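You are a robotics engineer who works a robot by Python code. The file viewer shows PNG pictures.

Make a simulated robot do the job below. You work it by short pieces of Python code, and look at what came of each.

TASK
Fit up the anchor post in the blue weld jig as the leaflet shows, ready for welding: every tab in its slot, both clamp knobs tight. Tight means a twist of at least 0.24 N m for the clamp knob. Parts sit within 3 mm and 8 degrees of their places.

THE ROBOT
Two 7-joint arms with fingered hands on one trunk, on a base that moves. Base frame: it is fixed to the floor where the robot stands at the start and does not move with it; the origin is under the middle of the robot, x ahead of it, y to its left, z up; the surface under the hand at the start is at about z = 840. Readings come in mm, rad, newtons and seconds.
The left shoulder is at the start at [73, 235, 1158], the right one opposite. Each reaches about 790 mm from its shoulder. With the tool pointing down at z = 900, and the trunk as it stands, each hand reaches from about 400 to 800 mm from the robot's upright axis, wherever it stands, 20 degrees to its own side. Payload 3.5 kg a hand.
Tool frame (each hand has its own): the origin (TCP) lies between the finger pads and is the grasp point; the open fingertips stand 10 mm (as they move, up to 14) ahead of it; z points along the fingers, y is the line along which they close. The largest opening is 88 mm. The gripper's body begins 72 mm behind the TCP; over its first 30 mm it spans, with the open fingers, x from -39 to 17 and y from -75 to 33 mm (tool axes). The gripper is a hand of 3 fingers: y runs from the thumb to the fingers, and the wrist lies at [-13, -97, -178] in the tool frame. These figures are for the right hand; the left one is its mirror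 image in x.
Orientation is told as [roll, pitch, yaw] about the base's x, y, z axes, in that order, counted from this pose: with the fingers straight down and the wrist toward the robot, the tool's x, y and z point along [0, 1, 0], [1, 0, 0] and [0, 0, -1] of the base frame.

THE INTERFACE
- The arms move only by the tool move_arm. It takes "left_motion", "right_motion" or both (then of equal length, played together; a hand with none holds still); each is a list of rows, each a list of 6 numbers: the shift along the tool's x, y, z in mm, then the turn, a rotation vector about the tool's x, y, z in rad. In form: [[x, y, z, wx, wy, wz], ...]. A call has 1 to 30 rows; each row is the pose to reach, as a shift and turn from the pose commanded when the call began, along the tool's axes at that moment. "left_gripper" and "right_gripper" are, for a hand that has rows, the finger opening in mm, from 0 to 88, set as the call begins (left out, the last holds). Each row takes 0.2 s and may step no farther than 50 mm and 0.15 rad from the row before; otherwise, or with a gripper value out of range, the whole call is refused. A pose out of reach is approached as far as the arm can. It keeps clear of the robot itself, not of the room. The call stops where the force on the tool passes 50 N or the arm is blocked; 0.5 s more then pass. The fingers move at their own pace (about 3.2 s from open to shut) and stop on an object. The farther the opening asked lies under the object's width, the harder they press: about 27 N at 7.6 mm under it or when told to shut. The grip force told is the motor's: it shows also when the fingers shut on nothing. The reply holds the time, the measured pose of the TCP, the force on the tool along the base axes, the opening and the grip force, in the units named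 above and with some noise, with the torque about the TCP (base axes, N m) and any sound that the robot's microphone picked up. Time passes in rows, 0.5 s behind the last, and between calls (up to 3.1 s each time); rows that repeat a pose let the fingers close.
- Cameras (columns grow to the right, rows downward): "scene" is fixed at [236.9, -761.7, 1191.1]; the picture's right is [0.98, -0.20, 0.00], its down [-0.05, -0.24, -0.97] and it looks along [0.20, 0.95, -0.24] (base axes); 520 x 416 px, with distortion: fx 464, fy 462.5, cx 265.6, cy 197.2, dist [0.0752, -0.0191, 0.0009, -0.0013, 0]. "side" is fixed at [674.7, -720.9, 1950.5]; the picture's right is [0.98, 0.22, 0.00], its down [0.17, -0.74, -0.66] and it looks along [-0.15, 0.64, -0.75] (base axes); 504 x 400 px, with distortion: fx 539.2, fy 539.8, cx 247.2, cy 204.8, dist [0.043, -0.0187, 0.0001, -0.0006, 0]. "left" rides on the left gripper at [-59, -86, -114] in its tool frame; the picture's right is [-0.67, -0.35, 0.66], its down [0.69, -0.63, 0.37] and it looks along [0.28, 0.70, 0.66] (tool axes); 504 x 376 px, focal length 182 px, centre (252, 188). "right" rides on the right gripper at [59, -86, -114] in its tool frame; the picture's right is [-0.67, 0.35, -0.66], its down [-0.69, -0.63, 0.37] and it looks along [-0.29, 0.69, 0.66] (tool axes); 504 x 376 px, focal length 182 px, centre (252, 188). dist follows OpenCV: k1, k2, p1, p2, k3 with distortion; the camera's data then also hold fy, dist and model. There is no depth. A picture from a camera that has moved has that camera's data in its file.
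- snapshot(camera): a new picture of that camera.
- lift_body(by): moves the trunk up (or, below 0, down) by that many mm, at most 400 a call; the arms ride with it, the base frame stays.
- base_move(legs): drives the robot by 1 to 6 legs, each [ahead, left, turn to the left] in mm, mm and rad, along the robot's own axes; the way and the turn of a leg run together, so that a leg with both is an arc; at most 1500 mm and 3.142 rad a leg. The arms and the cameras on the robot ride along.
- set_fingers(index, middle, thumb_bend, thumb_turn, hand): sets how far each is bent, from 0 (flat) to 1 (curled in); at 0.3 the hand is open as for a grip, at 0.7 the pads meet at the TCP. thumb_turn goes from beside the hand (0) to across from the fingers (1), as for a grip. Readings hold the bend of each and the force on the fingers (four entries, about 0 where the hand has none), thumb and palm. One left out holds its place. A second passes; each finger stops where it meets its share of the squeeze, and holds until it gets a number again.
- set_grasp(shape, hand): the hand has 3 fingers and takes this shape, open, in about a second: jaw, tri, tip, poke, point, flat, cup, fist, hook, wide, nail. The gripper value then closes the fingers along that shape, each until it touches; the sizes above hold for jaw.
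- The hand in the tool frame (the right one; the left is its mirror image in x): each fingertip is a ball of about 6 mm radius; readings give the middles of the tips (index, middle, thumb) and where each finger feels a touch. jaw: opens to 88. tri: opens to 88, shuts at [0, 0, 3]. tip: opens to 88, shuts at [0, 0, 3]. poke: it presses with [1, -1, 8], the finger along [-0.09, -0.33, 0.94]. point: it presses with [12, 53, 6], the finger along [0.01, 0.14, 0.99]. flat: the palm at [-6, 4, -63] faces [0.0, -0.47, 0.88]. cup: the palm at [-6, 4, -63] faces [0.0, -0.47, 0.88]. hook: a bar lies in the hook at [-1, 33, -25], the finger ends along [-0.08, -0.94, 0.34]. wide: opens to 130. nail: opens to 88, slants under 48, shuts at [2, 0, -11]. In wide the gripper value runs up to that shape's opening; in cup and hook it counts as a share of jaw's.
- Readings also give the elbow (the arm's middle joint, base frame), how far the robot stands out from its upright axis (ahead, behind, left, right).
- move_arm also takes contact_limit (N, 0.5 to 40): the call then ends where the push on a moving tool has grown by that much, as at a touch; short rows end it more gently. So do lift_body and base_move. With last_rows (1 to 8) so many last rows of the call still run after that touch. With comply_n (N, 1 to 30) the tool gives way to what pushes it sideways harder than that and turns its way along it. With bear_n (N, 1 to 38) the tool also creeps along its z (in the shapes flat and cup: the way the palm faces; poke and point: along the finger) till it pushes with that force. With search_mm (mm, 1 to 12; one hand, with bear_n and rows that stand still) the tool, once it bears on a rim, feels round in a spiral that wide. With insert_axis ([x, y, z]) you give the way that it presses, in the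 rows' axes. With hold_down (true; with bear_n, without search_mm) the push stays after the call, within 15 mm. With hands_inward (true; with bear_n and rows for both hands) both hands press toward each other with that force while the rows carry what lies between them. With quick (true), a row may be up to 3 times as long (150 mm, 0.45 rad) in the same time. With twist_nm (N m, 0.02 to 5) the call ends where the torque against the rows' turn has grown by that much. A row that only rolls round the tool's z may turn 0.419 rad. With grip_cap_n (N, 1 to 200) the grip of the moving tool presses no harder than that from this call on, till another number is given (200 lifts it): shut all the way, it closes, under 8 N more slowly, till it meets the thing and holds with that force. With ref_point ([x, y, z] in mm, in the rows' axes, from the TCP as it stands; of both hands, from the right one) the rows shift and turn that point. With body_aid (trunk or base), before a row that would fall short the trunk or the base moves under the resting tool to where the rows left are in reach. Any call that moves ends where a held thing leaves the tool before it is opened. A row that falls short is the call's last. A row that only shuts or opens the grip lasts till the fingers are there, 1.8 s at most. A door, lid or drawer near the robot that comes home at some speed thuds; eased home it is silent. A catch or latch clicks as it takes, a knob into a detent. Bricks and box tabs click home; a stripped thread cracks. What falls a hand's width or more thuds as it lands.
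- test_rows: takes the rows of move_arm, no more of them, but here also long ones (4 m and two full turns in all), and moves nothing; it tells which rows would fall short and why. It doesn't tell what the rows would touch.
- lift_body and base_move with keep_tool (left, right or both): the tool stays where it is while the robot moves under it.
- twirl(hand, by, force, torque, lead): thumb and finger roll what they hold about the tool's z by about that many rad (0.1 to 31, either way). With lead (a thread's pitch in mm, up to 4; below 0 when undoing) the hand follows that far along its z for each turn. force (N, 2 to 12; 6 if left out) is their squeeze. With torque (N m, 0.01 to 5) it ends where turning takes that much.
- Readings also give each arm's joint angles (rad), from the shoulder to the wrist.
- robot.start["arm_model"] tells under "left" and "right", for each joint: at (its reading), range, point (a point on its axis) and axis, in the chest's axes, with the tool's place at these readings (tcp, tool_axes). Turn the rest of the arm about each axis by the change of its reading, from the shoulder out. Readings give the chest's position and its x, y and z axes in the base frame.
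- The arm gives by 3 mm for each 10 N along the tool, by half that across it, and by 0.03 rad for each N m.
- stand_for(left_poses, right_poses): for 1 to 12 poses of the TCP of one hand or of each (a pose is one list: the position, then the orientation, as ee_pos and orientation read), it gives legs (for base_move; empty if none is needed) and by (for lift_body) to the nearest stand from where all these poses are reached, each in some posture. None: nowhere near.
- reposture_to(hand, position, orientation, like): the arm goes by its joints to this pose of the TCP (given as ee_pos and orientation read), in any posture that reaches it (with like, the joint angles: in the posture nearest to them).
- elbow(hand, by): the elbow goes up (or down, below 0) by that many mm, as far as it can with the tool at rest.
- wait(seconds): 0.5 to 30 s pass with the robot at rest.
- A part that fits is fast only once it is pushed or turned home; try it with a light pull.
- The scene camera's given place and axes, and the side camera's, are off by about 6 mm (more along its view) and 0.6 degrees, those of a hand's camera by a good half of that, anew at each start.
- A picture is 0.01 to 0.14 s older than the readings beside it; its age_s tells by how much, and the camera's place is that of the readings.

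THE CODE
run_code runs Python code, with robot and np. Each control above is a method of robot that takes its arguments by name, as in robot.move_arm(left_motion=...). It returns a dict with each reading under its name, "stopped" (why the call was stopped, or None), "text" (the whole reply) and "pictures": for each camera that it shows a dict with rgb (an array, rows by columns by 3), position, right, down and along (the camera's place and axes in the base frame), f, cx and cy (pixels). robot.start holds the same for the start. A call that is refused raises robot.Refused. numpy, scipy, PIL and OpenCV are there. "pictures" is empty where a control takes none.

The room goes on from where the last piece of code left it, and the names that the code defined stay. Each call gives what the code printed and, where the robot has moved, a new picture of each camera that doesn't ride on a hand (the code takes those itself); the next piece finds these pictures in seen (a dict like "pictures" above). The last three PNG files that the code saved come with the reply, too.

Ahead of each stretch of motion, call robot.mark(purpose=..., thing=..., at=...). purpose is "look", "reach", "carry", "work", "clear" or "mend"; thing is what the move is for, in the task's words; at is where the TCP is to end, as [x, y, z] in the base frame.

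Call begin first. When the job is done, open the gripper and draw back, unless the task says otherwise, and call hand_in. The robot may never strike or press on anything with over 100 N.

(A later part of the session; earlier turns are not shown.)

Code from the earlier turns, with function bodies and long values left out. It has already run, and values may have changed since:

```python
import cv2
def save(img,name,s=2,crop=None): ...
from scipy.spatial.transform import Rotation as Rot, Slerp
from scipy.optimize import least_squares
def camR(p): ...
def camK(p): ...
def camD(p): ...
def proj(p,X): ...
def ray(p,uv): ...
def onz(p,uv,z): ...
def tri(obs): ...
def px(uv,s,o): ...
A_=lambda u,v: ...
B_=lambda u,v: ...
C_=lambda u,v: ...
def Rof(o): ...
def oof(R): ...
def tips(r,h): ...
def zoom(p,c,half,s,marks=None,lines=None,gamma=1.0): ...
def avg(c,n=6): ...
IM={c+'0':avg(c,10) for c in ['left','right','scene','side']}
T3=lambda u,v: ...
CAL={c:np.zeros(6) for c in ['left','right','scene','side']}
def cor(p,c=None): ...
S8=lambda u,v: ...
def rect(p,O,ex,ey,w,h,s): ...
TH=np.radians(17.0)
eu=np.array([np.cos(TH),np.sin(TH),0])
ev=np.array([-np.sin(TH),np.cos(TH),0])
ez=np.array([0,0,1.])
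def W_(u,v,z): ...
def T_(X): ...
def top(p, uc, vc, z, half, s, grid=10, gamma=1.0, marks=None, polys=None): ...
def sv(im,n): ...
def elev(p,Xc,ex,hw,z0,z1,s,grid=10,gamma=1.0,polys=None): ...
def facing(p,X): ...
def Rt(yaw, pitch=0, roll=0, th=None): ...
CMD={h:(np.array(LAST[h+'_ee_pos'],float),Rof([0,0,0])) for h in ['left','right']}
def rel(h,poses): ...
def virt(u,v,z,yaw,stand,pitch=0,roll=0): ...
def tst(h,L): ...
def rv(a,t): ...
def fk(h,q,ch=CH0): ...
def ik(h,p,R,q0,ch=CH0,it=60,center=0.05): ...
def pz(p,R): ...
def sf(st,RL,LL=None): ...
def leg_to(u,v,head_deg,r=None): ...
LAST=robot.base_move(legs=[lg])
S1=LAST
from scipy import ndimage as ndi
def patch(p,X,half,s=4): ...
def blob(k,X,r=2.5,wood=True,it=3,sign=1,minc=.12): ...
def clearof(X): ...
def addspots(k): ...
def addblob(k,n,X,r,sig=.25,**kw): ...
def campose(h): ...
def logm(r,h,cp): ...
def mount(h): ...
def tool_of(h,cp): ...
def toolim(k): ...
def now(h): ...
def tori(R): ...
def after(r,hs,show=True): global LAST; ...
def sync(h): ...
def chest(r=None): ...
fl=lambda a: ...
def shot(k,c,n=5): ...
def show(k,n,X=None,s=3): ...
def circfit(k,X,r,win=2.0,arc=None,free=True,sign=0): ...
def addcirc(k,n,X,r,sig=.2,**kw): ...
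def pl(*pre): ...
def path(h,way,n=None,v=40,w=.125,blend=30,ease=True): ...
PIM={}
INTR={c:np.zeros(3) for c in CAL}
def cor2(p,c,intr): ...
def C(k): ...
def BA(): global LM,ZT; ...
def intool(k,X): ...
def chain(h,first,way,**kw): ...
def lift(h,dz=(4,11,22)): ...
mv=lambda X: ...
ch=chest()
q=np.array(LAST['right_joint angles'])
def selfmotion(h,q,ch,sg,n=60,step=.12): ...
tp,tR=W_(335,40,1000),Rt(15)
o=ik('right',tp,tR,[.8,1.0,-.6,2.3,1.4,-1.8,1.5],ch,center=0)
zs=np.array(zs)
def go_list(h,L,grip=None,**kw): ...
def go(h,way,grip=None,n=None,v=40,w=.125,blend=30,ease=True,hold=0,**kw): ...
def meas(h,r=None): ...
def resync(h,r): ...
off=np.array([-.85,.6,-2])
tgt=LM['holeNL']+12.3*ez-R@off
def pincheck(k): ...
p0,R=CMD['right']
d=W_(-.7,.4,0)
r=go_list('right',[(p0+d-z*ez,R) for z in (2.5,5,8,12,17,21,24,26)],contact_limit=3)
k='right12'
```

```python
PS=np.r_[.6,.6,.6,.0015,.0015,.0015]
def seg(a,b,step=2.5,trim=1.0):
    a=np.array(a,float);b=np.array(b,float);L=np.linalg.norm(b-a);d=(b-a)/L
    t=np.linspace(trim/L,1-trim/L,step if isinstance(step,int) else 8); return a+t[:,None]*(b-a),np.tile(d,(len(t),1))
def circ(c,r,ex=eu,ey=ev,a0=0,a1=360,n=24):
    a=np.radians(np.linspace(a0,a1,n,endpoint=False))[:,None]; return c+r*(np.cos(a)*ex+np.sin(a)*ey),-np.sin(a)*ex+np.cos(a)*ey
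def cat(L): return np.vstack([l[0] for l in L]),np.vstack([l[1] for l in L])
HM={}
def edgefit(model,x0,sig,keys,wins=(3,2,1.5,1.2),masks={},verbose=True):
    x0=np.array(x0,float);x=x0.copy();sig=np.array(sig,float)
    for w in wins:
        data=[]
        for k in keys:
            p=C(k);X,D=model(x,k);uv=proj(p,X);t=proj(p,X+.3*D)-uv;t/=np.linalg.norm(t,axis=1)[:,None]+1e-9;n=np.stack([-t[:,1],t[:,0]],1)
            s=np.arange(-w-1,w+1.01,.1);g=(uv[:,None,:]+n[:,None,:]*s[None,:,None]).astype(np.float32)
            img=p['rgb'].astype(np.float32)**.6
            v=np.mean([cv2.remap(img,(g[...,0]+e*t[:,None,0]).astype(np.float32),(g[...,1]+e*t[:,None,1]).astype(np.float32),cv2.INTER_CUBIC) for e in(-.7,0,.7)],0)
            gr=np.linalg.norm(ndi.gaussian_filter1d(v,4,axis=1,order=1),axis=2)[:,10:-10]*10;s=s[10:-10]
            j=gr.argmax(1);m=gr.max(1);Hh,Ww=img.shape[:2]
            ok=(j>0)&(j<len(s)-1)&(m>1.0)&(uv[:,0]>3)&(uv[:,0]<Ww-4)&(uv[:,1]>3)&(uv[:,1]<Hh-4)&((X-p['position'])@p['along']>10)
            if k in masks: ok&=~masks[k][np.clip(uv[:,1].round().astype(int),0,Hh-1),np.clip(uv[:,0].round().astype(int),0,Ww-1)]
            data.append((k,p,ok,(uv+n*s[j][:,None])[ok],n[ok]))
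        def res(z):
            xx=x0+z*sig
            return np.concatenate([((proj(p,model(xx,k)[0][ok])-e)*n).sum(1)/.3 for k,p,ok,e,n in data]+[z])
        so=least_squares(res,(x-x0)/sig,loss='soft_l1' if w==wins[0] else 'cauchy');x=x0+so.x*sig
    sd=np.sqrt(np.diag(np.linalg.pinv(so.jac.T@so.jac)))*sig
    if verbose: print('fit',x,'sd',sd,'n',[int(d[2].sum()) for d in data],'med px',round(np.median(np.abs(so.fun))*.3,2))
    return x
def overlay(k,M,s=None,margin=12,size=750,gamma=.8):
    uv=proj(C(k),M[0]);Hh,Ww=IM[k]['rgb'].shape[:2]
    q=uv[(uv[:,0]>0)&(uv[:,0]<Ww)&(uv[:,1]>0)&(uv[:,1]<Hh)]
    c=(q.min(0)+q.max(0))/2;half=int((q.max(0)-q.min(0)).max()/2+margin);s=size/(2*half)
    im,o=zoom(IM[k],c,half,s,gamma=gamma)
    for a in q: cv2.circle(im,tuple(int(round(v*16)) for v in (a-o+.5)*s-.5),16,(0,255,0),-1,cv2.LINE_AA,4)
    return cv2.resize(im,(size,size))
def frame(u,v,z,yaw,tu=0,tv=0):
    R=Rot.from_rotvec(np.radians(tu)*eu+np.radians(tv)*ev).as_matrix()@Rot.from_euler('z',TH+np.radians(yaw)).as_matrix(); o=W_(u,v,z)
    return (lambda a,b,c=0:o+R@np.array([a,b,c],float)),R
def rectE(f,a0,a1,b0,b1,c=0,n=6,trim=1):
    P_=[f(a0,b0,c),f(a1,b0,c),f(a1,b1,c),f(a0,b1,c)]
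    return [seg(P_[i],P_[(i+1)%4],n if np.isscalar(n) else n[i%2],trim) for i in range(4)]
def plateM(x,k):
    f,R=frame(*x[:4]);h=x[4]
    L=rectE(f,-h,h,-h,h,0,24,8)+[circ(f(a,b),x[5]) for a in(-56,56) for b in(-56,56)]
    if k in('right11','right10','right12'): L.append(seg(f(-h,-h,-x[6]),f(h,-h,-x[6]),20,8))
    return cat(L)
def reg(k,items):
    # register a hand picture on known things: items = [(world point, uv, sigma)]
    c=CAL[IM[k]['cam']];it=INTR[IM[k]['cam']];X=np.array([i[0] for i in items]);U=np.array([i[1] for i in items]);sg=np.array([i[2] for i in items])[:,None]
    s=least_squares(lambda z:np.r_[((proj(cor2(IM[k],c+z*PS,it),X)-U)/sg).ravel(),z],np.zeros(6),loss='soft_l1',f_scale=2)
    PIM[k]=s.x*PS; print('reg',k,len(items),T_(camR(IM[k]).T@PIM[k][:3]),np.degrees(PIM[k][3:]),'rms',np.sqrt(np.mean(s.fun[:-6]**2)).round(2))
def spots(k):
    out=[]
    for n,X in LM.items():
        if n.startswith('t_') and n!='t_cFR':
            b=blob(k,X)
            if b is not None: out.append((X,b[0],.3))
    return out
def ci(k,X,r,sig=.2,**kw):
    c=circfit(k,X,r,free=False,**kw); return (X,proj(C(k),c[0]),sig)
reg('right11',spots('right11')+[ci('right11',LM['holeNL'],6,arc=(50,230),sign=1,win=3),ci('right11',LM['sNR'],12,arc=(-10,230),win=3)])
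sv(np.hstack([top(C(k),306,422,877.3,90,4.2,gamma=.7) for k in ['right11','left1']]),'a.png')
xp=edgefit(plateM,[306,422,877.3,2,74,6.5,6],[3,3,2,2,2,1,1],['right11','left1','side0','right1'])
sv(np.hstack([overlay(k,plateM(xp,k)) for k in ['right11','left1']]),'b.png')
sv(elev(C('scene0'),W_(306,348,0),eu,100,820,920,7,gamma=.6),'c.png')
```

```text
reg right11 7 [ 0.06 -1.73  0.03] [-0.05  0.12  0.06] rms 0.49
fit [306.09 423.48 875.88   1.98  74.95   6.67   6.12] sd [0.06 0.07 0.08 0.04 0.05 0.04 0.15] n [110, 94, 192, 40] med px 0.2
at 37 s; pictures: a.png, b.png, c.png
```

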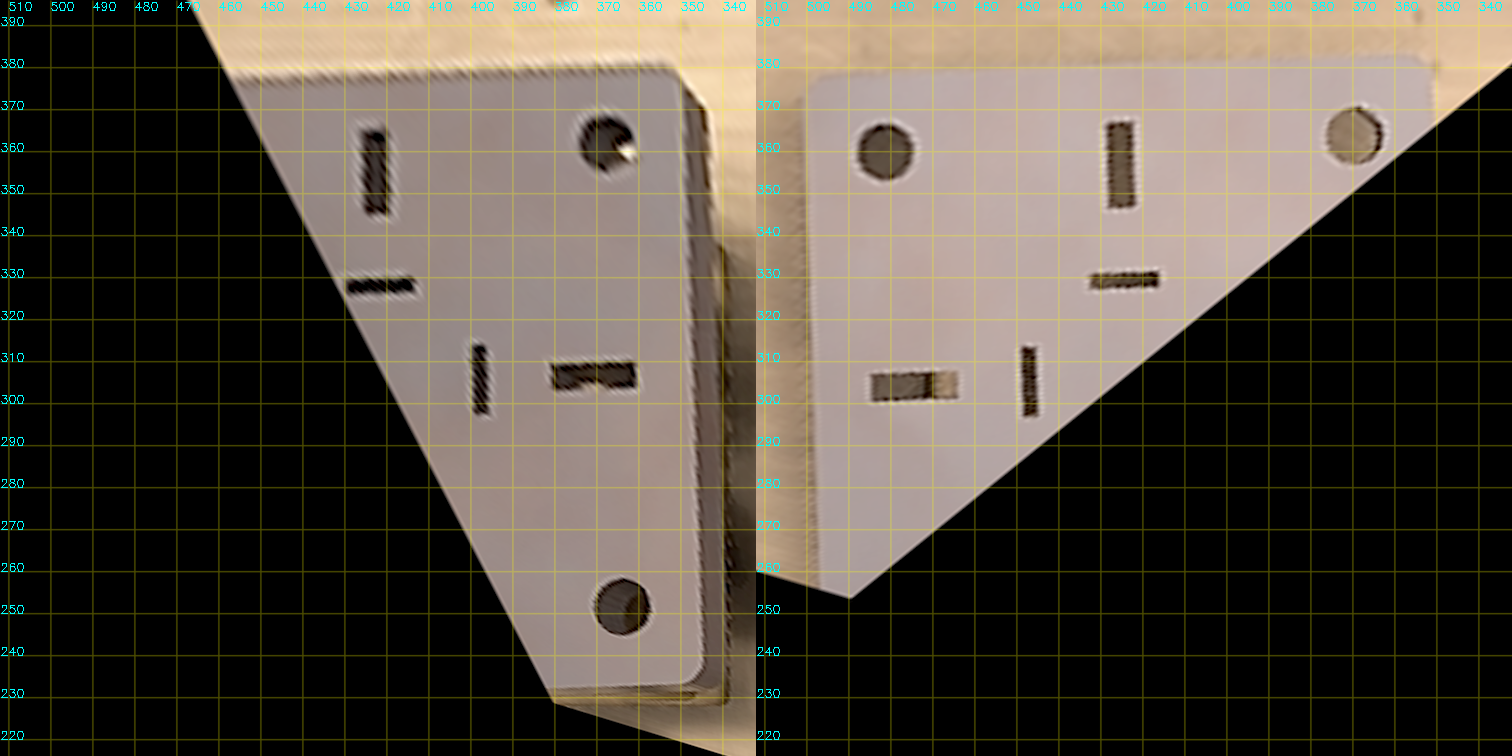

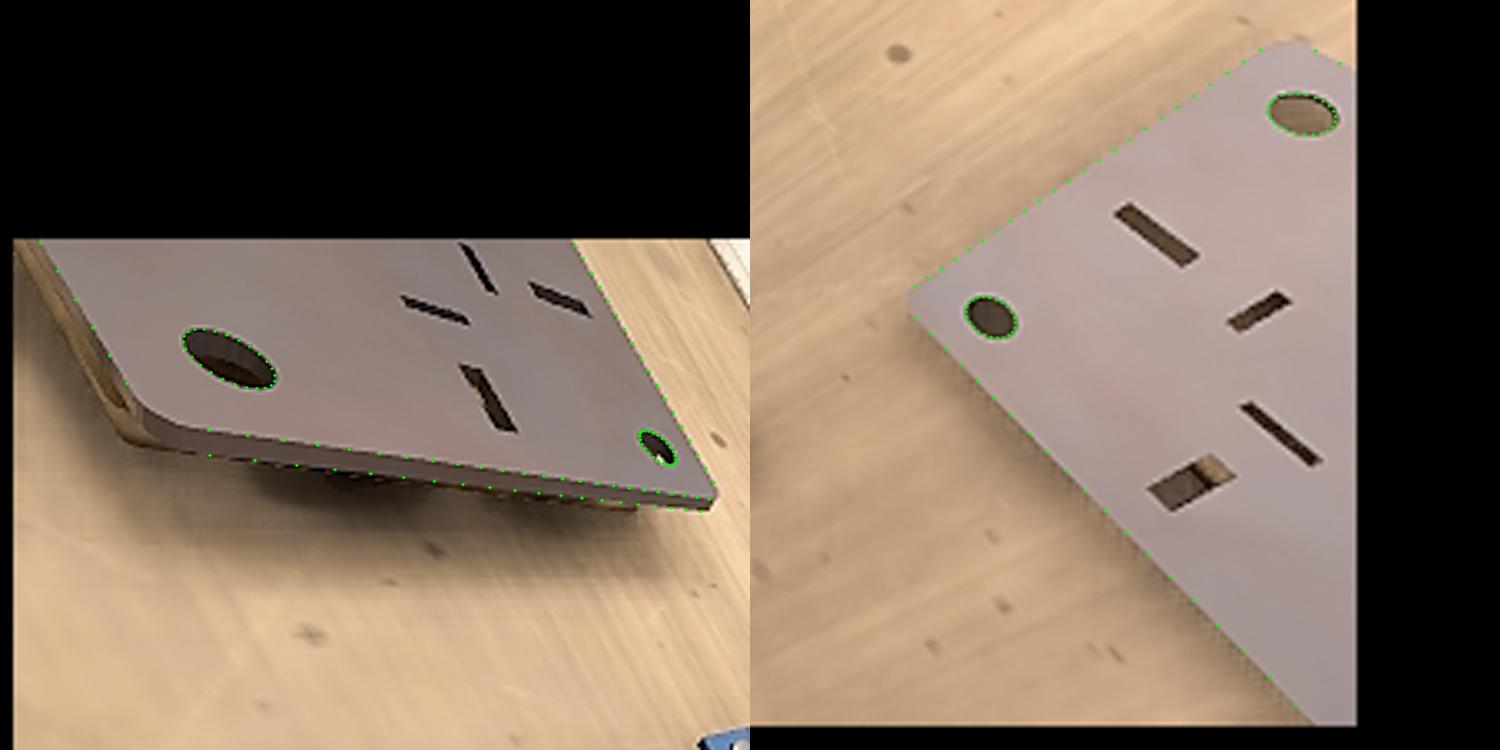

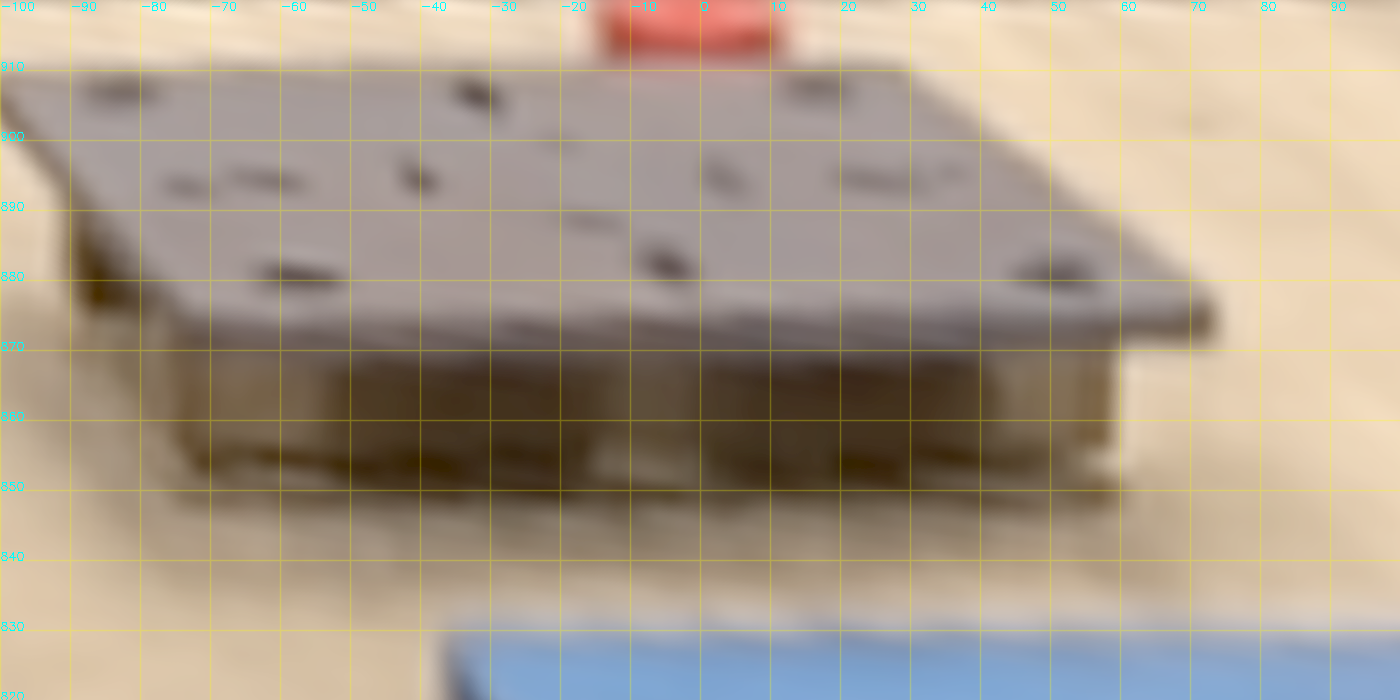

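```python
JC=(LM['holeNL']+LM['holeFR']+LM['sNR']+LM['sFL'])/4; JC[2]=LM['holeNL'][2]; print('jig centre',T_(JC))
fP,RP=frame(*xp[:4])
def Rside(h,yaw,tilt):
    s=1 if h=='right' else -1
    return Rot.from_rotvec(np.radians(yaw)*ez).as_matrix()@Rot.from_rotvec(s*np.radians(tilt)*eu).as_matrix()@Rt(90*s)
tipm={'right':np.array([-1.5,49.5,2.6]),'left':np.array([1.6,49.8,2.6])}
def ppose(h,f,yaw,gap,dz=0):
    s=1 if h=='right' else -1; R=Rside(h,yaw,6)
    return f(0,-s*(81+gap),-8.5+dz)-R@tipm[h],R
for h in ['right','left']:
    p,R=ppose(h,fP,2,3); print(h,T_(p),tori(R),'thumb',T_(p+R@[0,-49.7,1.2]),T_(R[:,2]))
def sim(h,L,every=2,q=None):
    q=np.array(LAST[h+'_joint angles']) if q is None else q;ch=chest();prev=CMD[h]
    for i,(p,R) in enumerate(L):
        q,e,mg,el=ik(h,p,R,q,ch,it=12,center=0)
        if i%every==0 or i==len(L)-1: print(i,q,'%.3f'%e,T_(el).round())
    return q
pr,Rr=ppose('right',fP,2,6);pL,RL=ppose('left',fP,2,6)
N=16
Lr=chain('right',lift('right',(0,1,6,18)),[(CMD['right'][0]+45*ez,Rt(28)),(pr+30*ez-14*ev,Rr),(pr,Rr)],n=N-2)
Ll=path('left',[(W_(370,555,1010),Rt(-30)),(pL+35*ez+12*ev,RL),(pL,RL)],n=N+2)
sim('right',Lr);sim('left',Ll)
print(robot.test_rows(left_motion=rel('left',Ll),right_motion=rel('right',Lr))['text'])
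def steps(h,L):
    L=[CMD[h]]+L; return max(np.linalg.norm(a[0]-b[0]) for a,b in zip(L,L[1:])),max(Rot.from_matrix(a[1].T@b[1]).magnitude() for a,b in zip(L,L[1:]))
print(steps('right',Lr),steps('left',Ll))
```

```text
jig centre [355.79 134.37 859.57]
right [309.21 290.01 864.79] [ 0. -6. 92.] thumb [310.93 240.74 858.4 ] [-0.    0.1  -0.99]
left [299.86 557.15 864.76] [ -0.  -6. -88.] thumb [298.14 606.42 858.37] [ 0.   -0.1  -0.99]
0 [ 0.83  0.78 -0.96  2.36  1.07 -1.87  1.67] 0.000 [ 174. -134.  986.]
2 [ 0.84  0.78 -0.95  2.36  1.09 -1.89  1.68] 0.000 [ 177. -134.  989.]
4 [ 0.89  0.8  -0.92  2.39  1.19 -1.91  1.67] 0.000 [ 185. -136. 1002.]
6 [ 0.91  0.83 -0.86  2.38  1.25 -1.76  1.42] 0.000 [ 188. -141. 1013.]
8 [ 0.89  0.82 -0.84  2.31  1.27 -1.57  1.09] 0.000 [ 186. -140. 1008.]
10 [ 0.9   0.8  -0.84  2.23  1.35 -1.42  0.77] 0.000 [ 188. -135. 1006.]
12 [ 0.92  0.76 -0.84  2.13  1.48 -1.33  0.45] 0.000 [ 196. -125. 1005.]
14 [ 0.96  0.71 -0.86  2.01  1.65 -1.3   0.13] 0.000 [ 206. -110. 1005.]
16 [ 0.95  0.64 -0.89  1.91  1.7  -1.29 -0.05] 0.000 [209. -90. 993.]
17 [ 0.94  0.62 -0.9   1.88  1.67 -1.28 -0.07] 0.000 [207. -85. 986.]
0 [ 1.37  1.4  -0.67  1.96  1.96 -1.86  1.43] 0.000 [ 144.  755. 1204.]
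2 [ 1.14  1.46 -0.55  2.05  1.89 -1.64  1.17] 0.000 [ 117.  774. 1181.]
4 [ 0.86  1.51 -0.44  2.11  1.83 -1.38  0.84] 0.000 [  86.  789. 1160.]
6 [ 0.64  1.52 -0.36  2.11  1.86 -1.21  0.48] 0.000 [  63.  796. 1145.]
8 [ 0.5   1.5  -0.28  2.08  1.99 -1.15  0.13] 0.000 [  49.  800. 1132.]
10 [ 0.41  1.45 -0.24  2.03  2.14 -1.18 -0.19] 0.000 [  42.  800. 1112.]
12 [ 0.36  1.39 -0.22  1.97  2.27 -1.29 -0.45] 0.000 [  38.  798. 1091.]
14 [ 0.35  1.33 -0.24  1.91  2.38 -1.43 -0.66] 0.000 [  39.  793. 1073.]
16 [ 0.34  1.25 -0.29  1.87  2.35 -1.47 -0.75] 0.000 [  42.  786. 1049.]
17 [ 0.34  1.22 -0.3   1.87  2.32 -1.46 -0.76] 0.000 [  42.  783. 1041.]
every row is in reach
left fingertips at the last pose, as now bent (base frame): [[134.0, 575.0, 870.0], [148.0, 578.0, 869.0], [107.0, 670.0, 861.0]]
right fingertips at the last pose, as now bent (base frame): [[202.0, 378.0, 862.0], [216.0, 380.0, 863.0], [217.0, 350.0, 861.0]]
(np.float64(19.089011956163432), 0.111034709107766) (np.float64(29.141069554904526), 0.10381990948551671)
at 37 s; pictures: scene, side
```

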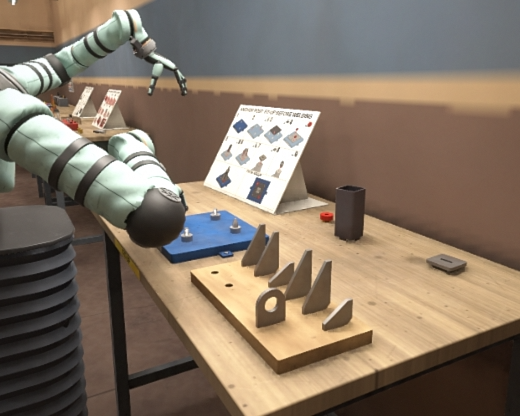

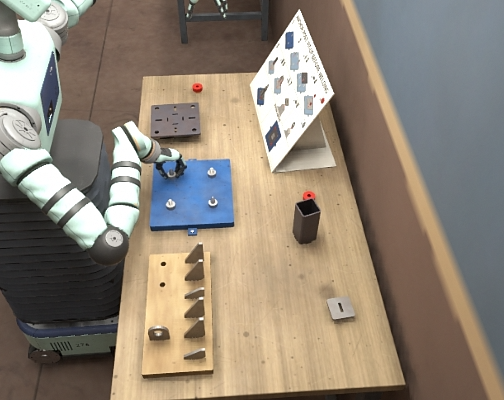

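```python
p=np.array(robot.start['right_ee_pos'])
sv(elev(C('scene0'),p,[1,0,0],110,p[2]-20,p[2]+115,6,gamma=.5),'a.png')
p=np.array(S1['right_ee_pos'])
sv(elev(C('scene1'),p,eu,130,p[2]-20,p[2]+170,5,gamma=.5),'b.png')
p=np.array(S1['left_ee_pos'])
sv(elev(C('scene1'),p,eu,130,p[2]-20,p[2]+170,5,gamma=.5),'c.png')
```

```text
at 37 s; pictures: a.png, b.png, c.png
```

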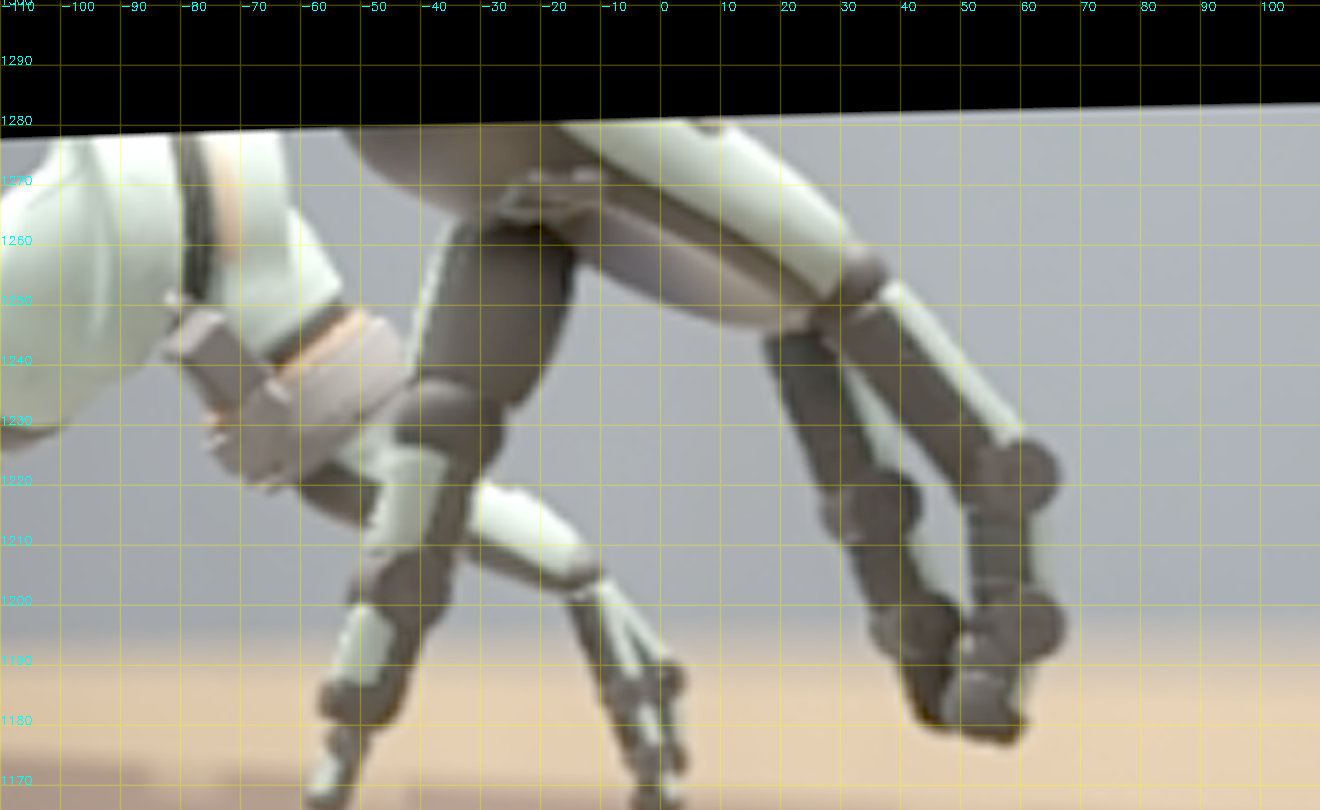

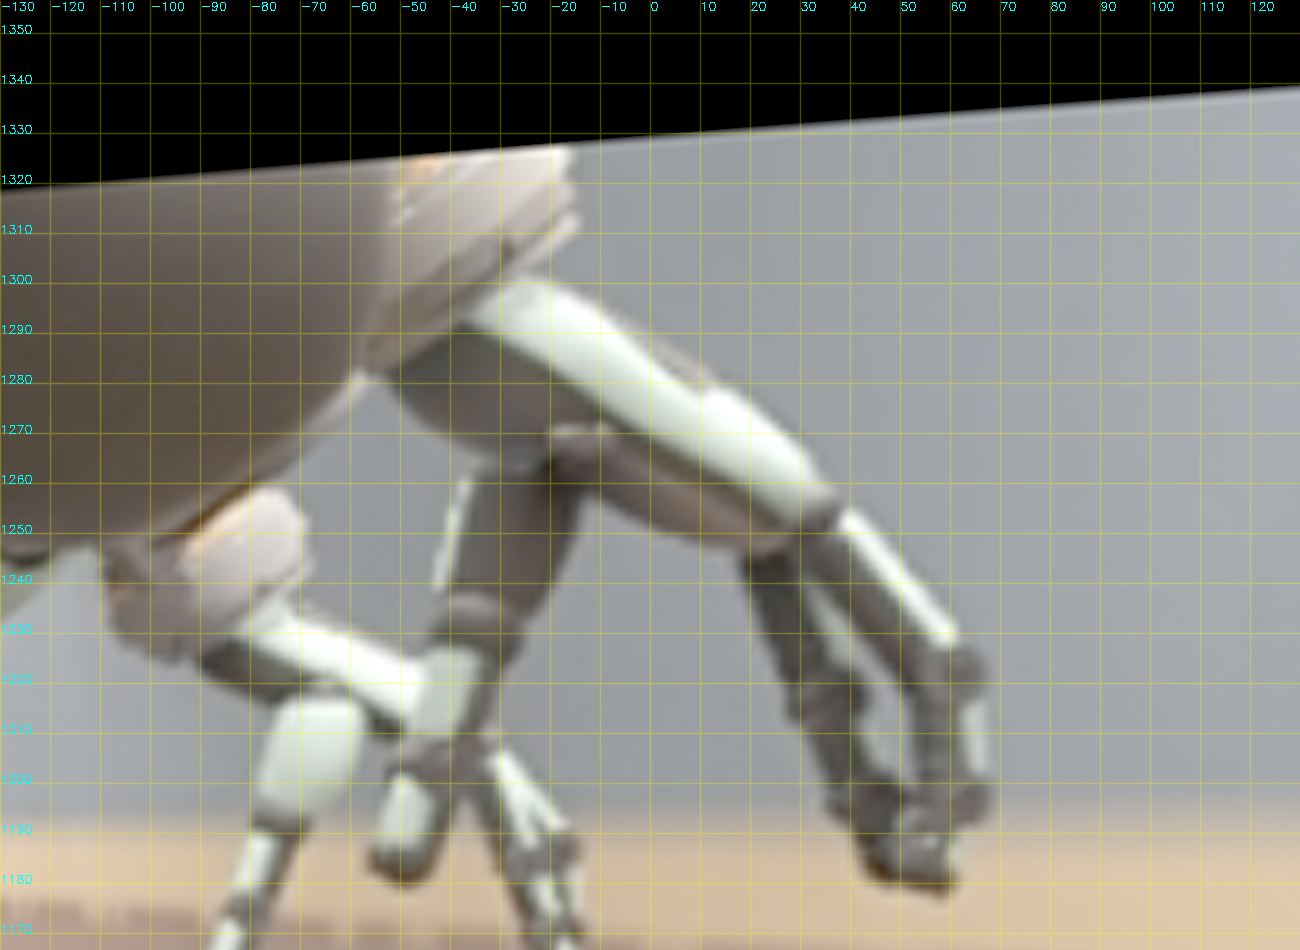

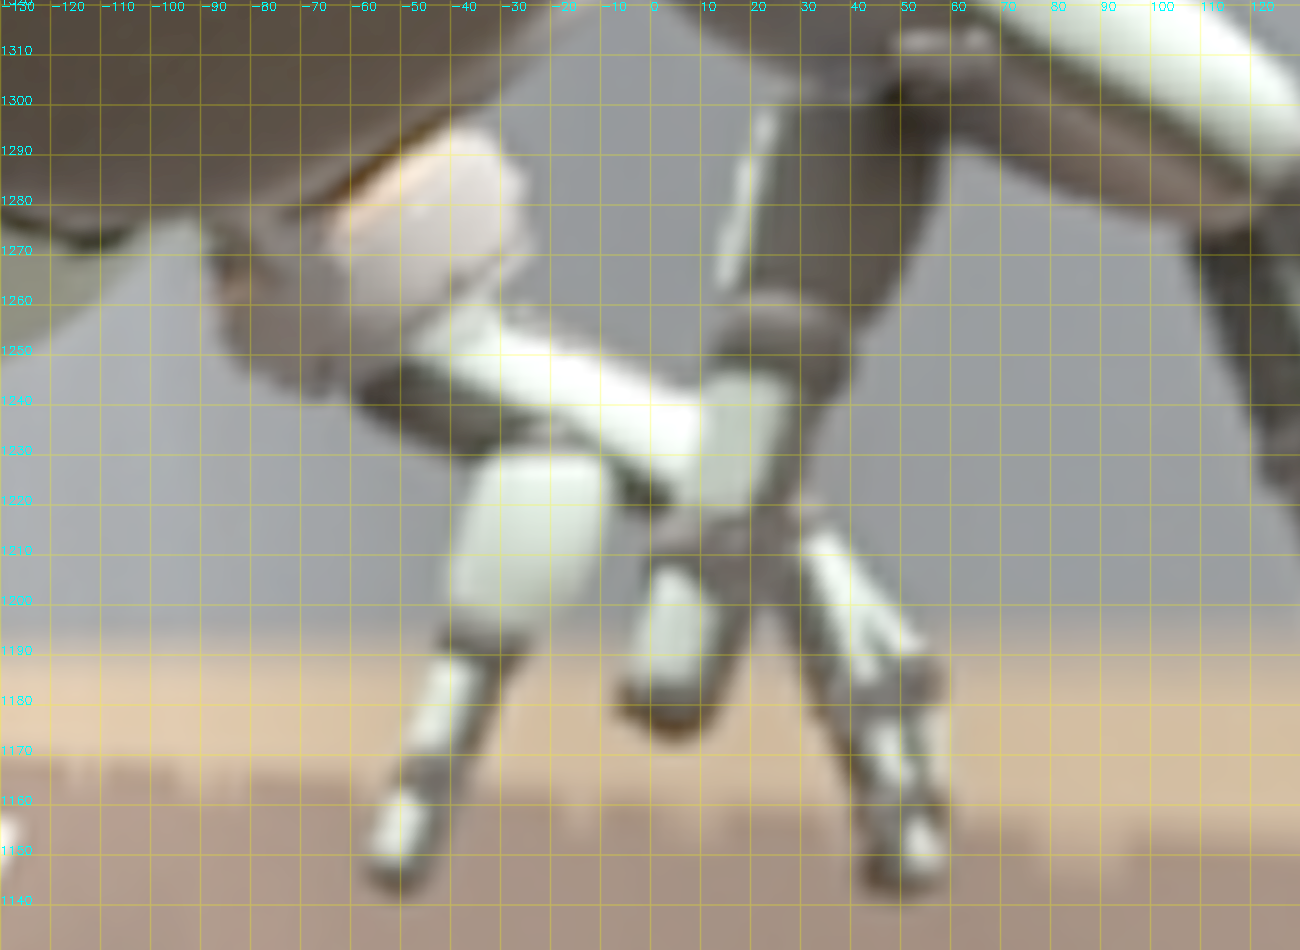

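```python
robot.mark(purpose='clear',thing='second locating pin',at=fl(CMD['right'][0]))
r=robot.set_fingers(hand='right',index=.17,middle=.17,thumb_bend=.3,thumb_turn=.1); after(r,['right']); print(r['right_bend'])
robot.mark(purpose='reach',thing='base plate',at=fl(pL))
r=robot.set_fingers(hand='left',index=.17,middle=.17,thumb_bend=.3,thumb_turn=.1); after(r,['left','right']); print(r['right_bend'],r['left_bend'])
shot('sc','scene');p=CMD['left'][0]
sv(elev(C('sc'),p,eu,130,p[2]-20,p[2]+150,5,gamma=.5),'c.png')
shot('right13','right');show('right13','a.png',[LM['holeNL']+z*ez for z in (0,12.3,32)])
```

```text
t 38.5 stopped: None
  > left_mean force: [0.07, 0.22, 0.0]
  > right_mean force: [-0.32, -0.41, 1.36]
  > right_touch: [-, [-7.9, 24.0, 12.3], -]
right uvz [298.02 191.76 871.4 ] cmd [297.74 191.25 870.96] rpy [-0.15 -0.27 22.  ] F [-1.16 -0.38  3.4 ] T [-0.01 -0.08  0.  ]
   open 62.8 grip 1.8 ff [0.1, 3.4, 0.1, 0.1, 0.1, 0.0] tips [[5.0, 33.0, 4.8], [-9.0, 24.0, 5.1], [9.3, -45.4, 2.9]] q [0.827, 0.78, -0.96, 2.367, 1.07, -1.88, 1.674] elb [ 175. -137.  986.]
[0.44, 0.52, 0.35, 0.92]
t 40.5 stopped: None
  > left_mean force: [-0.1, 0.06, -0.05]
  > right_mean force: [-0.49, -0.5, 2.7]
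left uvz [ 419.01  539.25 1150.28] cmd [ 417.19  539.68 1149.73] rpy [-0.11  0.06  0.19] F [-0.31 -1.37  0.1 ] T [0.   0.   0.01]
   open 112.8 grip 0.1 ff [0.1, 0.0, 0.0, 0.0, 0.1, 0.0] tips [[-7.0, 64.0, -5.5], [9.3, 68.0, -0.8], [-73.1, -42.2, -29.5]] q [1.433, 1.388, -0.693, 1.939, 1.988, -1.911, 1.487] elb [ 147.  749. 1211.]
right uvz [297.22 191.81 870.45] cmd [297.74 191.25 870.96] rpy [-0.05 -0.19 21.85] F [-0.57 -0.14  0.2 ] T [ 0.03  0.02 -0.02]
   open 99.5 grip 0.1 ff [0.0, 0.0, 0.0, 0.0, 0.0, 0.1] tips [[7.4, 60.5, -4.1], [-7.6, 51.6, 4.1], [31.9, -50.6, -3.6]] q [0.827, 0.78, -0.96, 2.365, 1.068, -1.878, 1.674] elb [ 172. -136.  988.]
[0.2, 0.29, 0.31, 0.74] [0.17, 0.17, 0.33, 0.34]
at 41 s; pictures: scene, side, c.png, a.png
```

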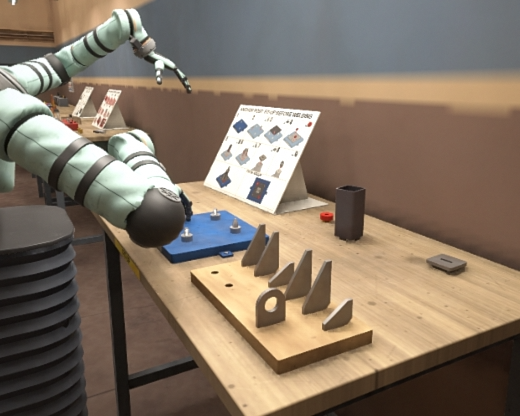

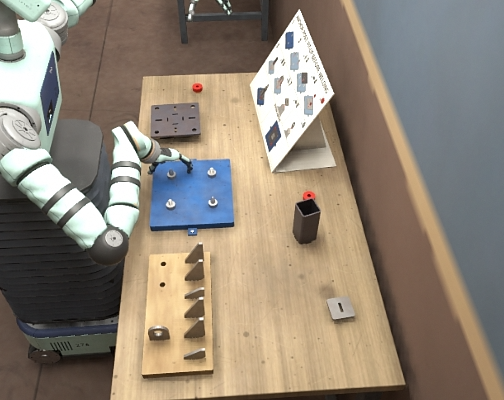

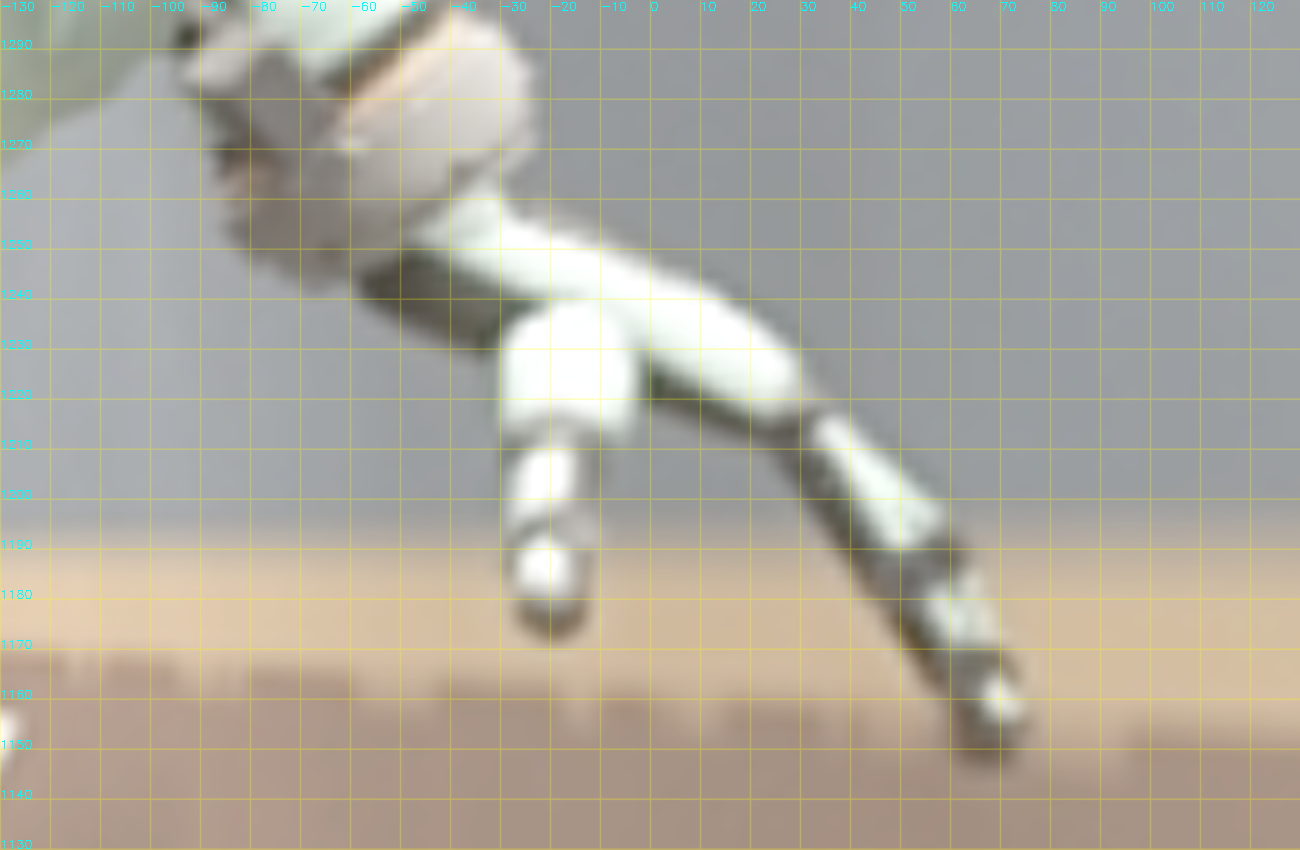

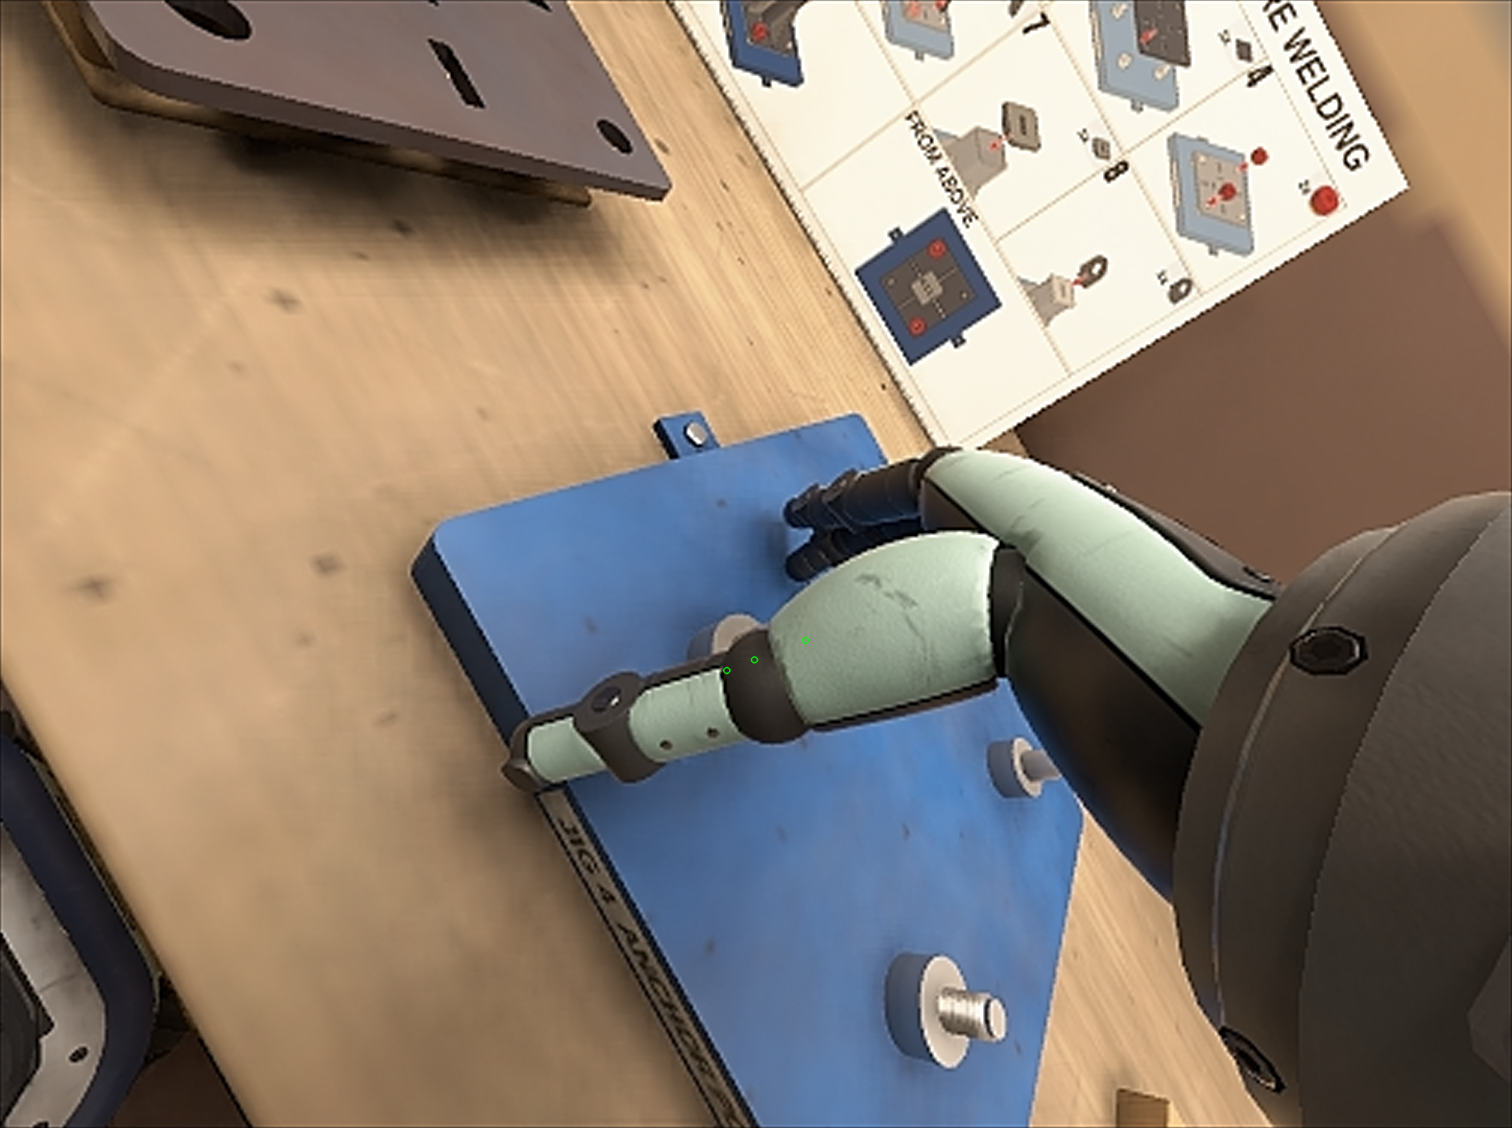

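```python
def Rside(h,yaw,d):
    d=np.array(d,float);d/=np.linalg.norm(d); e2=np.array([0,1.,0]);e2-=d*(e2@d);e2/=np.linalg.norm(e2);e3=np.cross(d,e2)
    s=1 if h=='right' else -1
    Wm=np.stack([eu,s*ev,s*ez],1)
    return Rot.from_rotvec(np.radians(yaw)*ez).as_matrix()@Wm@np.stack([d,e2,e3])
tipd={'right':[-16.3,4,4.7],'left':[16.3,4,4.7]}; tipm={'right':np.array([-1.1,66,-3.1]),'left':np.array([1.1,66,-3.1])}
def ppose(h,f,yaw,gap,dz=0):
    s=1 if h=='right' else -1; R=Rside(h,yaw,tipd[h])
    return f(0,-s*(81.5+gap),-7+dz)-R@tipm[h],R
pr,Rr=ppose('right',fP,2,4);pL,RL=ppose('left',fP,2,4)
for h,(p,R) in (('right',(pr,Rr)),('left',(pL,RL))):
    s=1 if h=='right' else -1
    print(h,T_(p),tori(R),'thumb',T_(p+R@[s*73,-42,-29.5]),T_(p+R@[s*88,-25,-60]),T_(p+R@[s*32,-50,-3]),'cam',T_(p+R@[s*59,-86,-114]))
N=17
Lr=chain('right',lift('right',(4,14,28)),[(CMD['right'][0]+50*ez,Rt(26)),(pr+52*ez-14*ev,Rr),(pr,Rr)],n=N-3)
Ll=path('left',[(W_(385,535,1000),Rt(-20)),(pL+45*ez+10*ev,RL),(pL,RL)],n=N)
sim('right',Lr,3);sim('left',Ll,3)
print(robot.test_rows(left_motion=rel('left',Ll),right_motion=rel('right',Lr))['text'])
print(steps('right',Lr),steps('left',Ll))
```

```text
right [295.95 273.34 865.6 ] [-16.08   0.    78.73] thumb [210.93 247.46 873.72] [191.83 268.6  898.87] [255.21 230.48 859.61] cam [192.57 206.25 958.79]
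left [285.57 572.55 865.6 ] [ 16.08   0.   -74.73] thumb [198.96 592.45 873.72] [181.38 570.03 898.87] [241.94 612.47 859.61] cam [177.77 632.27 958.79]
0 [ 0.84  0.78 -0.96  2.36  1.08 -1.88  1.67] 0.000 [ 175. -134.  988.]
3 [ 0.91  0.8  -0.9   2.4   1.24 -1.94  1.7 ] 0.000 [ 190. -135. 1009.]
6 [ 0.94  0.79 -0.89  2.38  1.24 -1.81  1.39] 0.000 [ 197. -131. 1014.]
9 [ 0.96  0.76 -0.91  2.34  1.23 -1.67  1.04] 0.000 [ 202. -122. 1014.]
12 [ 1.    0.73 -0.93  2.29  1.26 -1.55  0.7 ] 0.000 [ 211. -111. 1016.]
15 [ 0.94  0.65 -1.    2.19  1.15 -1.45  0.49] 0.000 [202. -95. 989.]
16 [ 0.92  0.64 -1.01  2.17  1.12 -1.43  0.47] 0.000 [199. -93. 983.]
0 [ 1.37  1.39 -0.67  1.96  1.95 -1.86  1.44] 0.000 [ 145.  754. 1203.]
3 [ 1.02  1.43 -0.56  2.11  1.75 -1.53  1.15] 0.000 [ 113.  776. 1160.]
6 [ 0.7   1.48 -0.46  2.18  1.64 -1.23  0.73] 0.000 [  74.  792. 1138.]
9 [ 0.42  1.59 -0.33  2.22  1.7  -0.96  0.2 ] 0.000 [  32.  803. 1150.]
12 [ 0.12  1.66 -0.18  2.23  1.88 -0.78 -0.41] 0.000 [   1.  807. 1164.]
15 [ 0.05  1.55 -0.23  2.2   1.84 -0.78 -0.69] 0.000 [  -9.  808. 1127.]
16 [ 0.06  1.51 -0.27  2.2   1.8  -0.78 -0.68] 0.000 [  -8.  807. 1116.]
every row is in reach
left fingertips at the last pose, as now bent (base frame): [[133.0, 572.0, 870.0], [149.0, 577.0, 871.0], [17.0, 624.0, 876.0]]
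right fingertips at the last pose, as now bent (base frame): [[190.0, 408.0, 866.0], [206.0, 400.0, 863.0], [177.0, 294.0, 859.0]]
(np.float64(21.114958218762236), 0.10002324984474338) (np.float64(34.46349885625029), 0.10769843392578225)
at 41 s; pictures: scene, side
```

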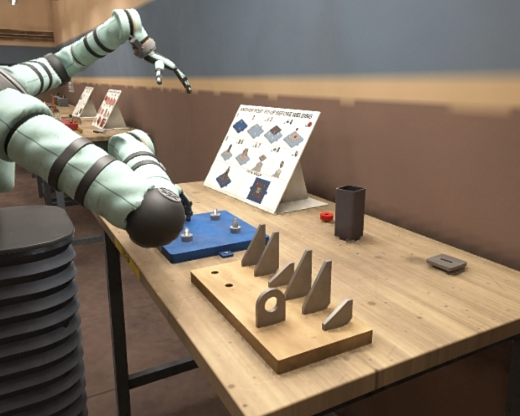

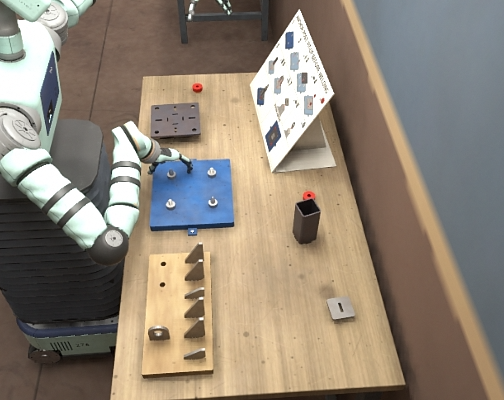

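```python
ch=chest(); tp=pL+70*ez+14*ev
o=ik('left',tp,RL,[0.3,.95,-.2,2.2,1.9,-1.45,-.5],ch,center=0); print(o[0],o[1],T_(o[3]))
q=np.array(LAST['left_joint angles']); zs=[]
for t in np.linspace(0,1,6):
    pp,RR,Ps,_=fk('left',q+(o[0]-q)*t,ch); print(T_(pp).round(),tori(RR).round()); zs.append(T_(pp))
zs=np.array(zs); assert zs[:,2].min()>925 and zs[:,0].max()<480 and o[0][1]<1.2
robot.mark(purpose='reach',thing='base plate',at=fl(pL))
r=robot.reposture_to(hand='left',position=fl(tp),orientation=fl(oof(RL)),like=fl(o[0])); CMD['left']=(tp,RL); after(r,['left','right']); print(r['left_bend'],r['right_bend'])
shot('left14','left'); show('left14','a.png',plateM(xp,'')[0])
```

```text
[-0.    1.22  0.22  2.22  2.   -1.41 -0.46] 1.031351379587737e-15 [ -26.89  792.55 1043.18]
[ 414.  538. 1154.] [-0. -0.  0.]
[ 394.  535. 1091.] [  2.   5. -19.]
[ 370.  540. 1038.] [  2.   6. -37.]
[343. 550. 994.] [  4.   4. -52.]
[315. 565. 960.] [  9.   1. -64.]
[286. 587. 936.] [ 16.   0. -75.]
Traceback (most recent call last):
  File "code39", line 7, in <module>
    zs=np.array(zs); assert zs[:,2].min()>925 and zs[:,0].max()<480 and o[0][1]<1.2
                            ^^^^^^^^^^^^^^^^^^^^^^^^^^^^^^^^^^^^^^^^^^^^^^^^^^^^^^^
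AssertionError
at 41 s; pictures: none, as the robot has not moved
```

```python
print('earlier right path')
sim('right',[(W_(285,-163,870+18*i),Rt(10)) for i in range(5)]+[(W_(285+1.5*i,-163+35*i,942),Rt(10+i)) for i in range(1,11)],2,q=np.array([-0.295,1.105,0.346,2.131,1.44,-1.229,0.457]))
fJ,_=frame(*T_(JC)[:2],878,0)
def carryL(h,n=10):
    a=ppose(h,fP,2,0);b=ppose(h,fJ,0,0)
    return [(a[0]+35*ez,a[1]),a,(a[0]+35*ez,a[1])]+[(a[0]+(b[0]-a[0])*t+35*ez,a[1]) for t in np.linspace(0,1,n)]+[b]
for q0 in ([0.2,.7,0,2.2,1.9,-1.7,-.4],[0.1,.5,0.2,2.2,1.9,-2,-.4]):
    o=ik('left',tp,RL,q0,ch,center=0); print('left',o[0],T_(o[3])); sim('left',carryL('left'),3,q=o[0])
print('right');sim('right',carryL('right'),3,q=np.array([0.92,0.64,-1.01,2.17,1.12,-1.43,0.47]))
```

```text
earlier right path
0 [-0.28  1.11  0.33  2.13  1.44 -1.23  0.46] 0.000 [ -89. -246. 1025.]
2 [-0.3   1.18  0.42  2.16  1.53 -1.28  0.52] 0.000 [ -86. -256. 1049.]
4 [-0.33  1.26  0.52  2.18  1.64 -1.32  0.57] 0.000 [ -82. -263. 1072.]
6 [-0.2   1.35  0.33  2.34  1.52 -1.31  0.84] 0.000 [ -50. -270. 1087.]
8 [ 0.14  1.44 -0.04  2.46  1.4  -1.36  1.14] 0.000 [   6. -270. 1102.]
10 [ 0.55  1.29 -0.43  2.51  1.38 -1.63  1.43] 0.015 [  79. -246. 1073.]
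12 [ 0.82  1.05 -0.68  2.51  1.39 -1.9   1.67] 0.000 [ 150. -195. 1043.]
14 [ 1.    0.81 -0.86  2.42  1.41 -2.08  1.86] 0.000 [ 206. -131. 1031.]
left [ 0.08  0.97  0.3   2.23  2.02 -1.76 -0.33] [-14.75 759.31 977.89]
0 [ 0.07  0.86  0.22  2.24  1.89 -1.74 -0.36] 0.000 [-20. 740. 951.]
3 [ 0.07  0.86  0.22  2.24  1.89 -1.75 -0.36] 0.000 [-19. 739. 950.]
6 [ 0.31  0.78 -0.1   2.32  1.65 -1.75 -0.07] 0.000 [ 46. 711. 935.]
9 [ 0.54  0.6  -0.39  2.26  1.45 -1.82  0.17] 0.000 [114. 653. 923.]
12 [ 0.73  0.38 -0.58  2.09  1.27 -1.85  0.3 ] 0.000 [163. 576. 922.]
13 [ 0.65  0.37 -0.6   2.04  1.19 -1.74  0.15] 0.000 [143. 577. 906.]
left [ 0.15  0.78  0.37  2.24  2.08 -2.04 -0.21] [  1.25 725.23 937.48]
0 [ 0.13  0.66  0.31  2.25  1.94 -2.04 -0.27] 0.000 [ -7. 697. 910.]
3 [ 0.13  0.65  0.31  2.25  1.95 -2.05 -0.26] 0.000 [ -6. 696. 909.]
6 [ 0.3   0.55  0.02  2.32  1.71 -2.04 -0.04] 0.000 [ 45. 660. 895.]
9 [ 0.47  0.39 -0.25  2.26  1.47 -2.07  0.14] 0.000 [ 97. 602. 888.]
12 [ 0.63  0.19 -0.44  2.09  1.25 -2.04  0.22] 0.000 [135. 530. 892.]
13 [ 0.55  0.19 -0.46  2.04  1.17 -1.91  0.05] 0.000 [114. 533. 880.]
right
0 [ 1.    0.64 -0.98  2.21  1.22 -1.51  0.55] 0.000 [ 216.  -87. 1003.]
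3 [ 1.    0.64 -0.97  2.21  1.22 -1.51  0.55] 0.000 [ 215.  -87. 1001.]
6 [ 0.85  0.96 -0.82  2.29  1.35 -1.32  0.27] 0.000 [ 165. -175. 1027.]
9 [ 0.68  1.26 -0.66  2.25  1.57 -1.07 -0.13] 0.000 [ 102. -236. 1072.]
12 [ 0.49  1.47 -0.51  2.09  1.93 -0.93 -0.64] 0.000 [  52. -262. 1116.]
13 [ 0.45  1.41 -0.56  2.06  1.8  -0.87 -0.62] 0.000 [  51. -260. 1095.]
at 41 s; pictures: none, as the robot has not moved
```

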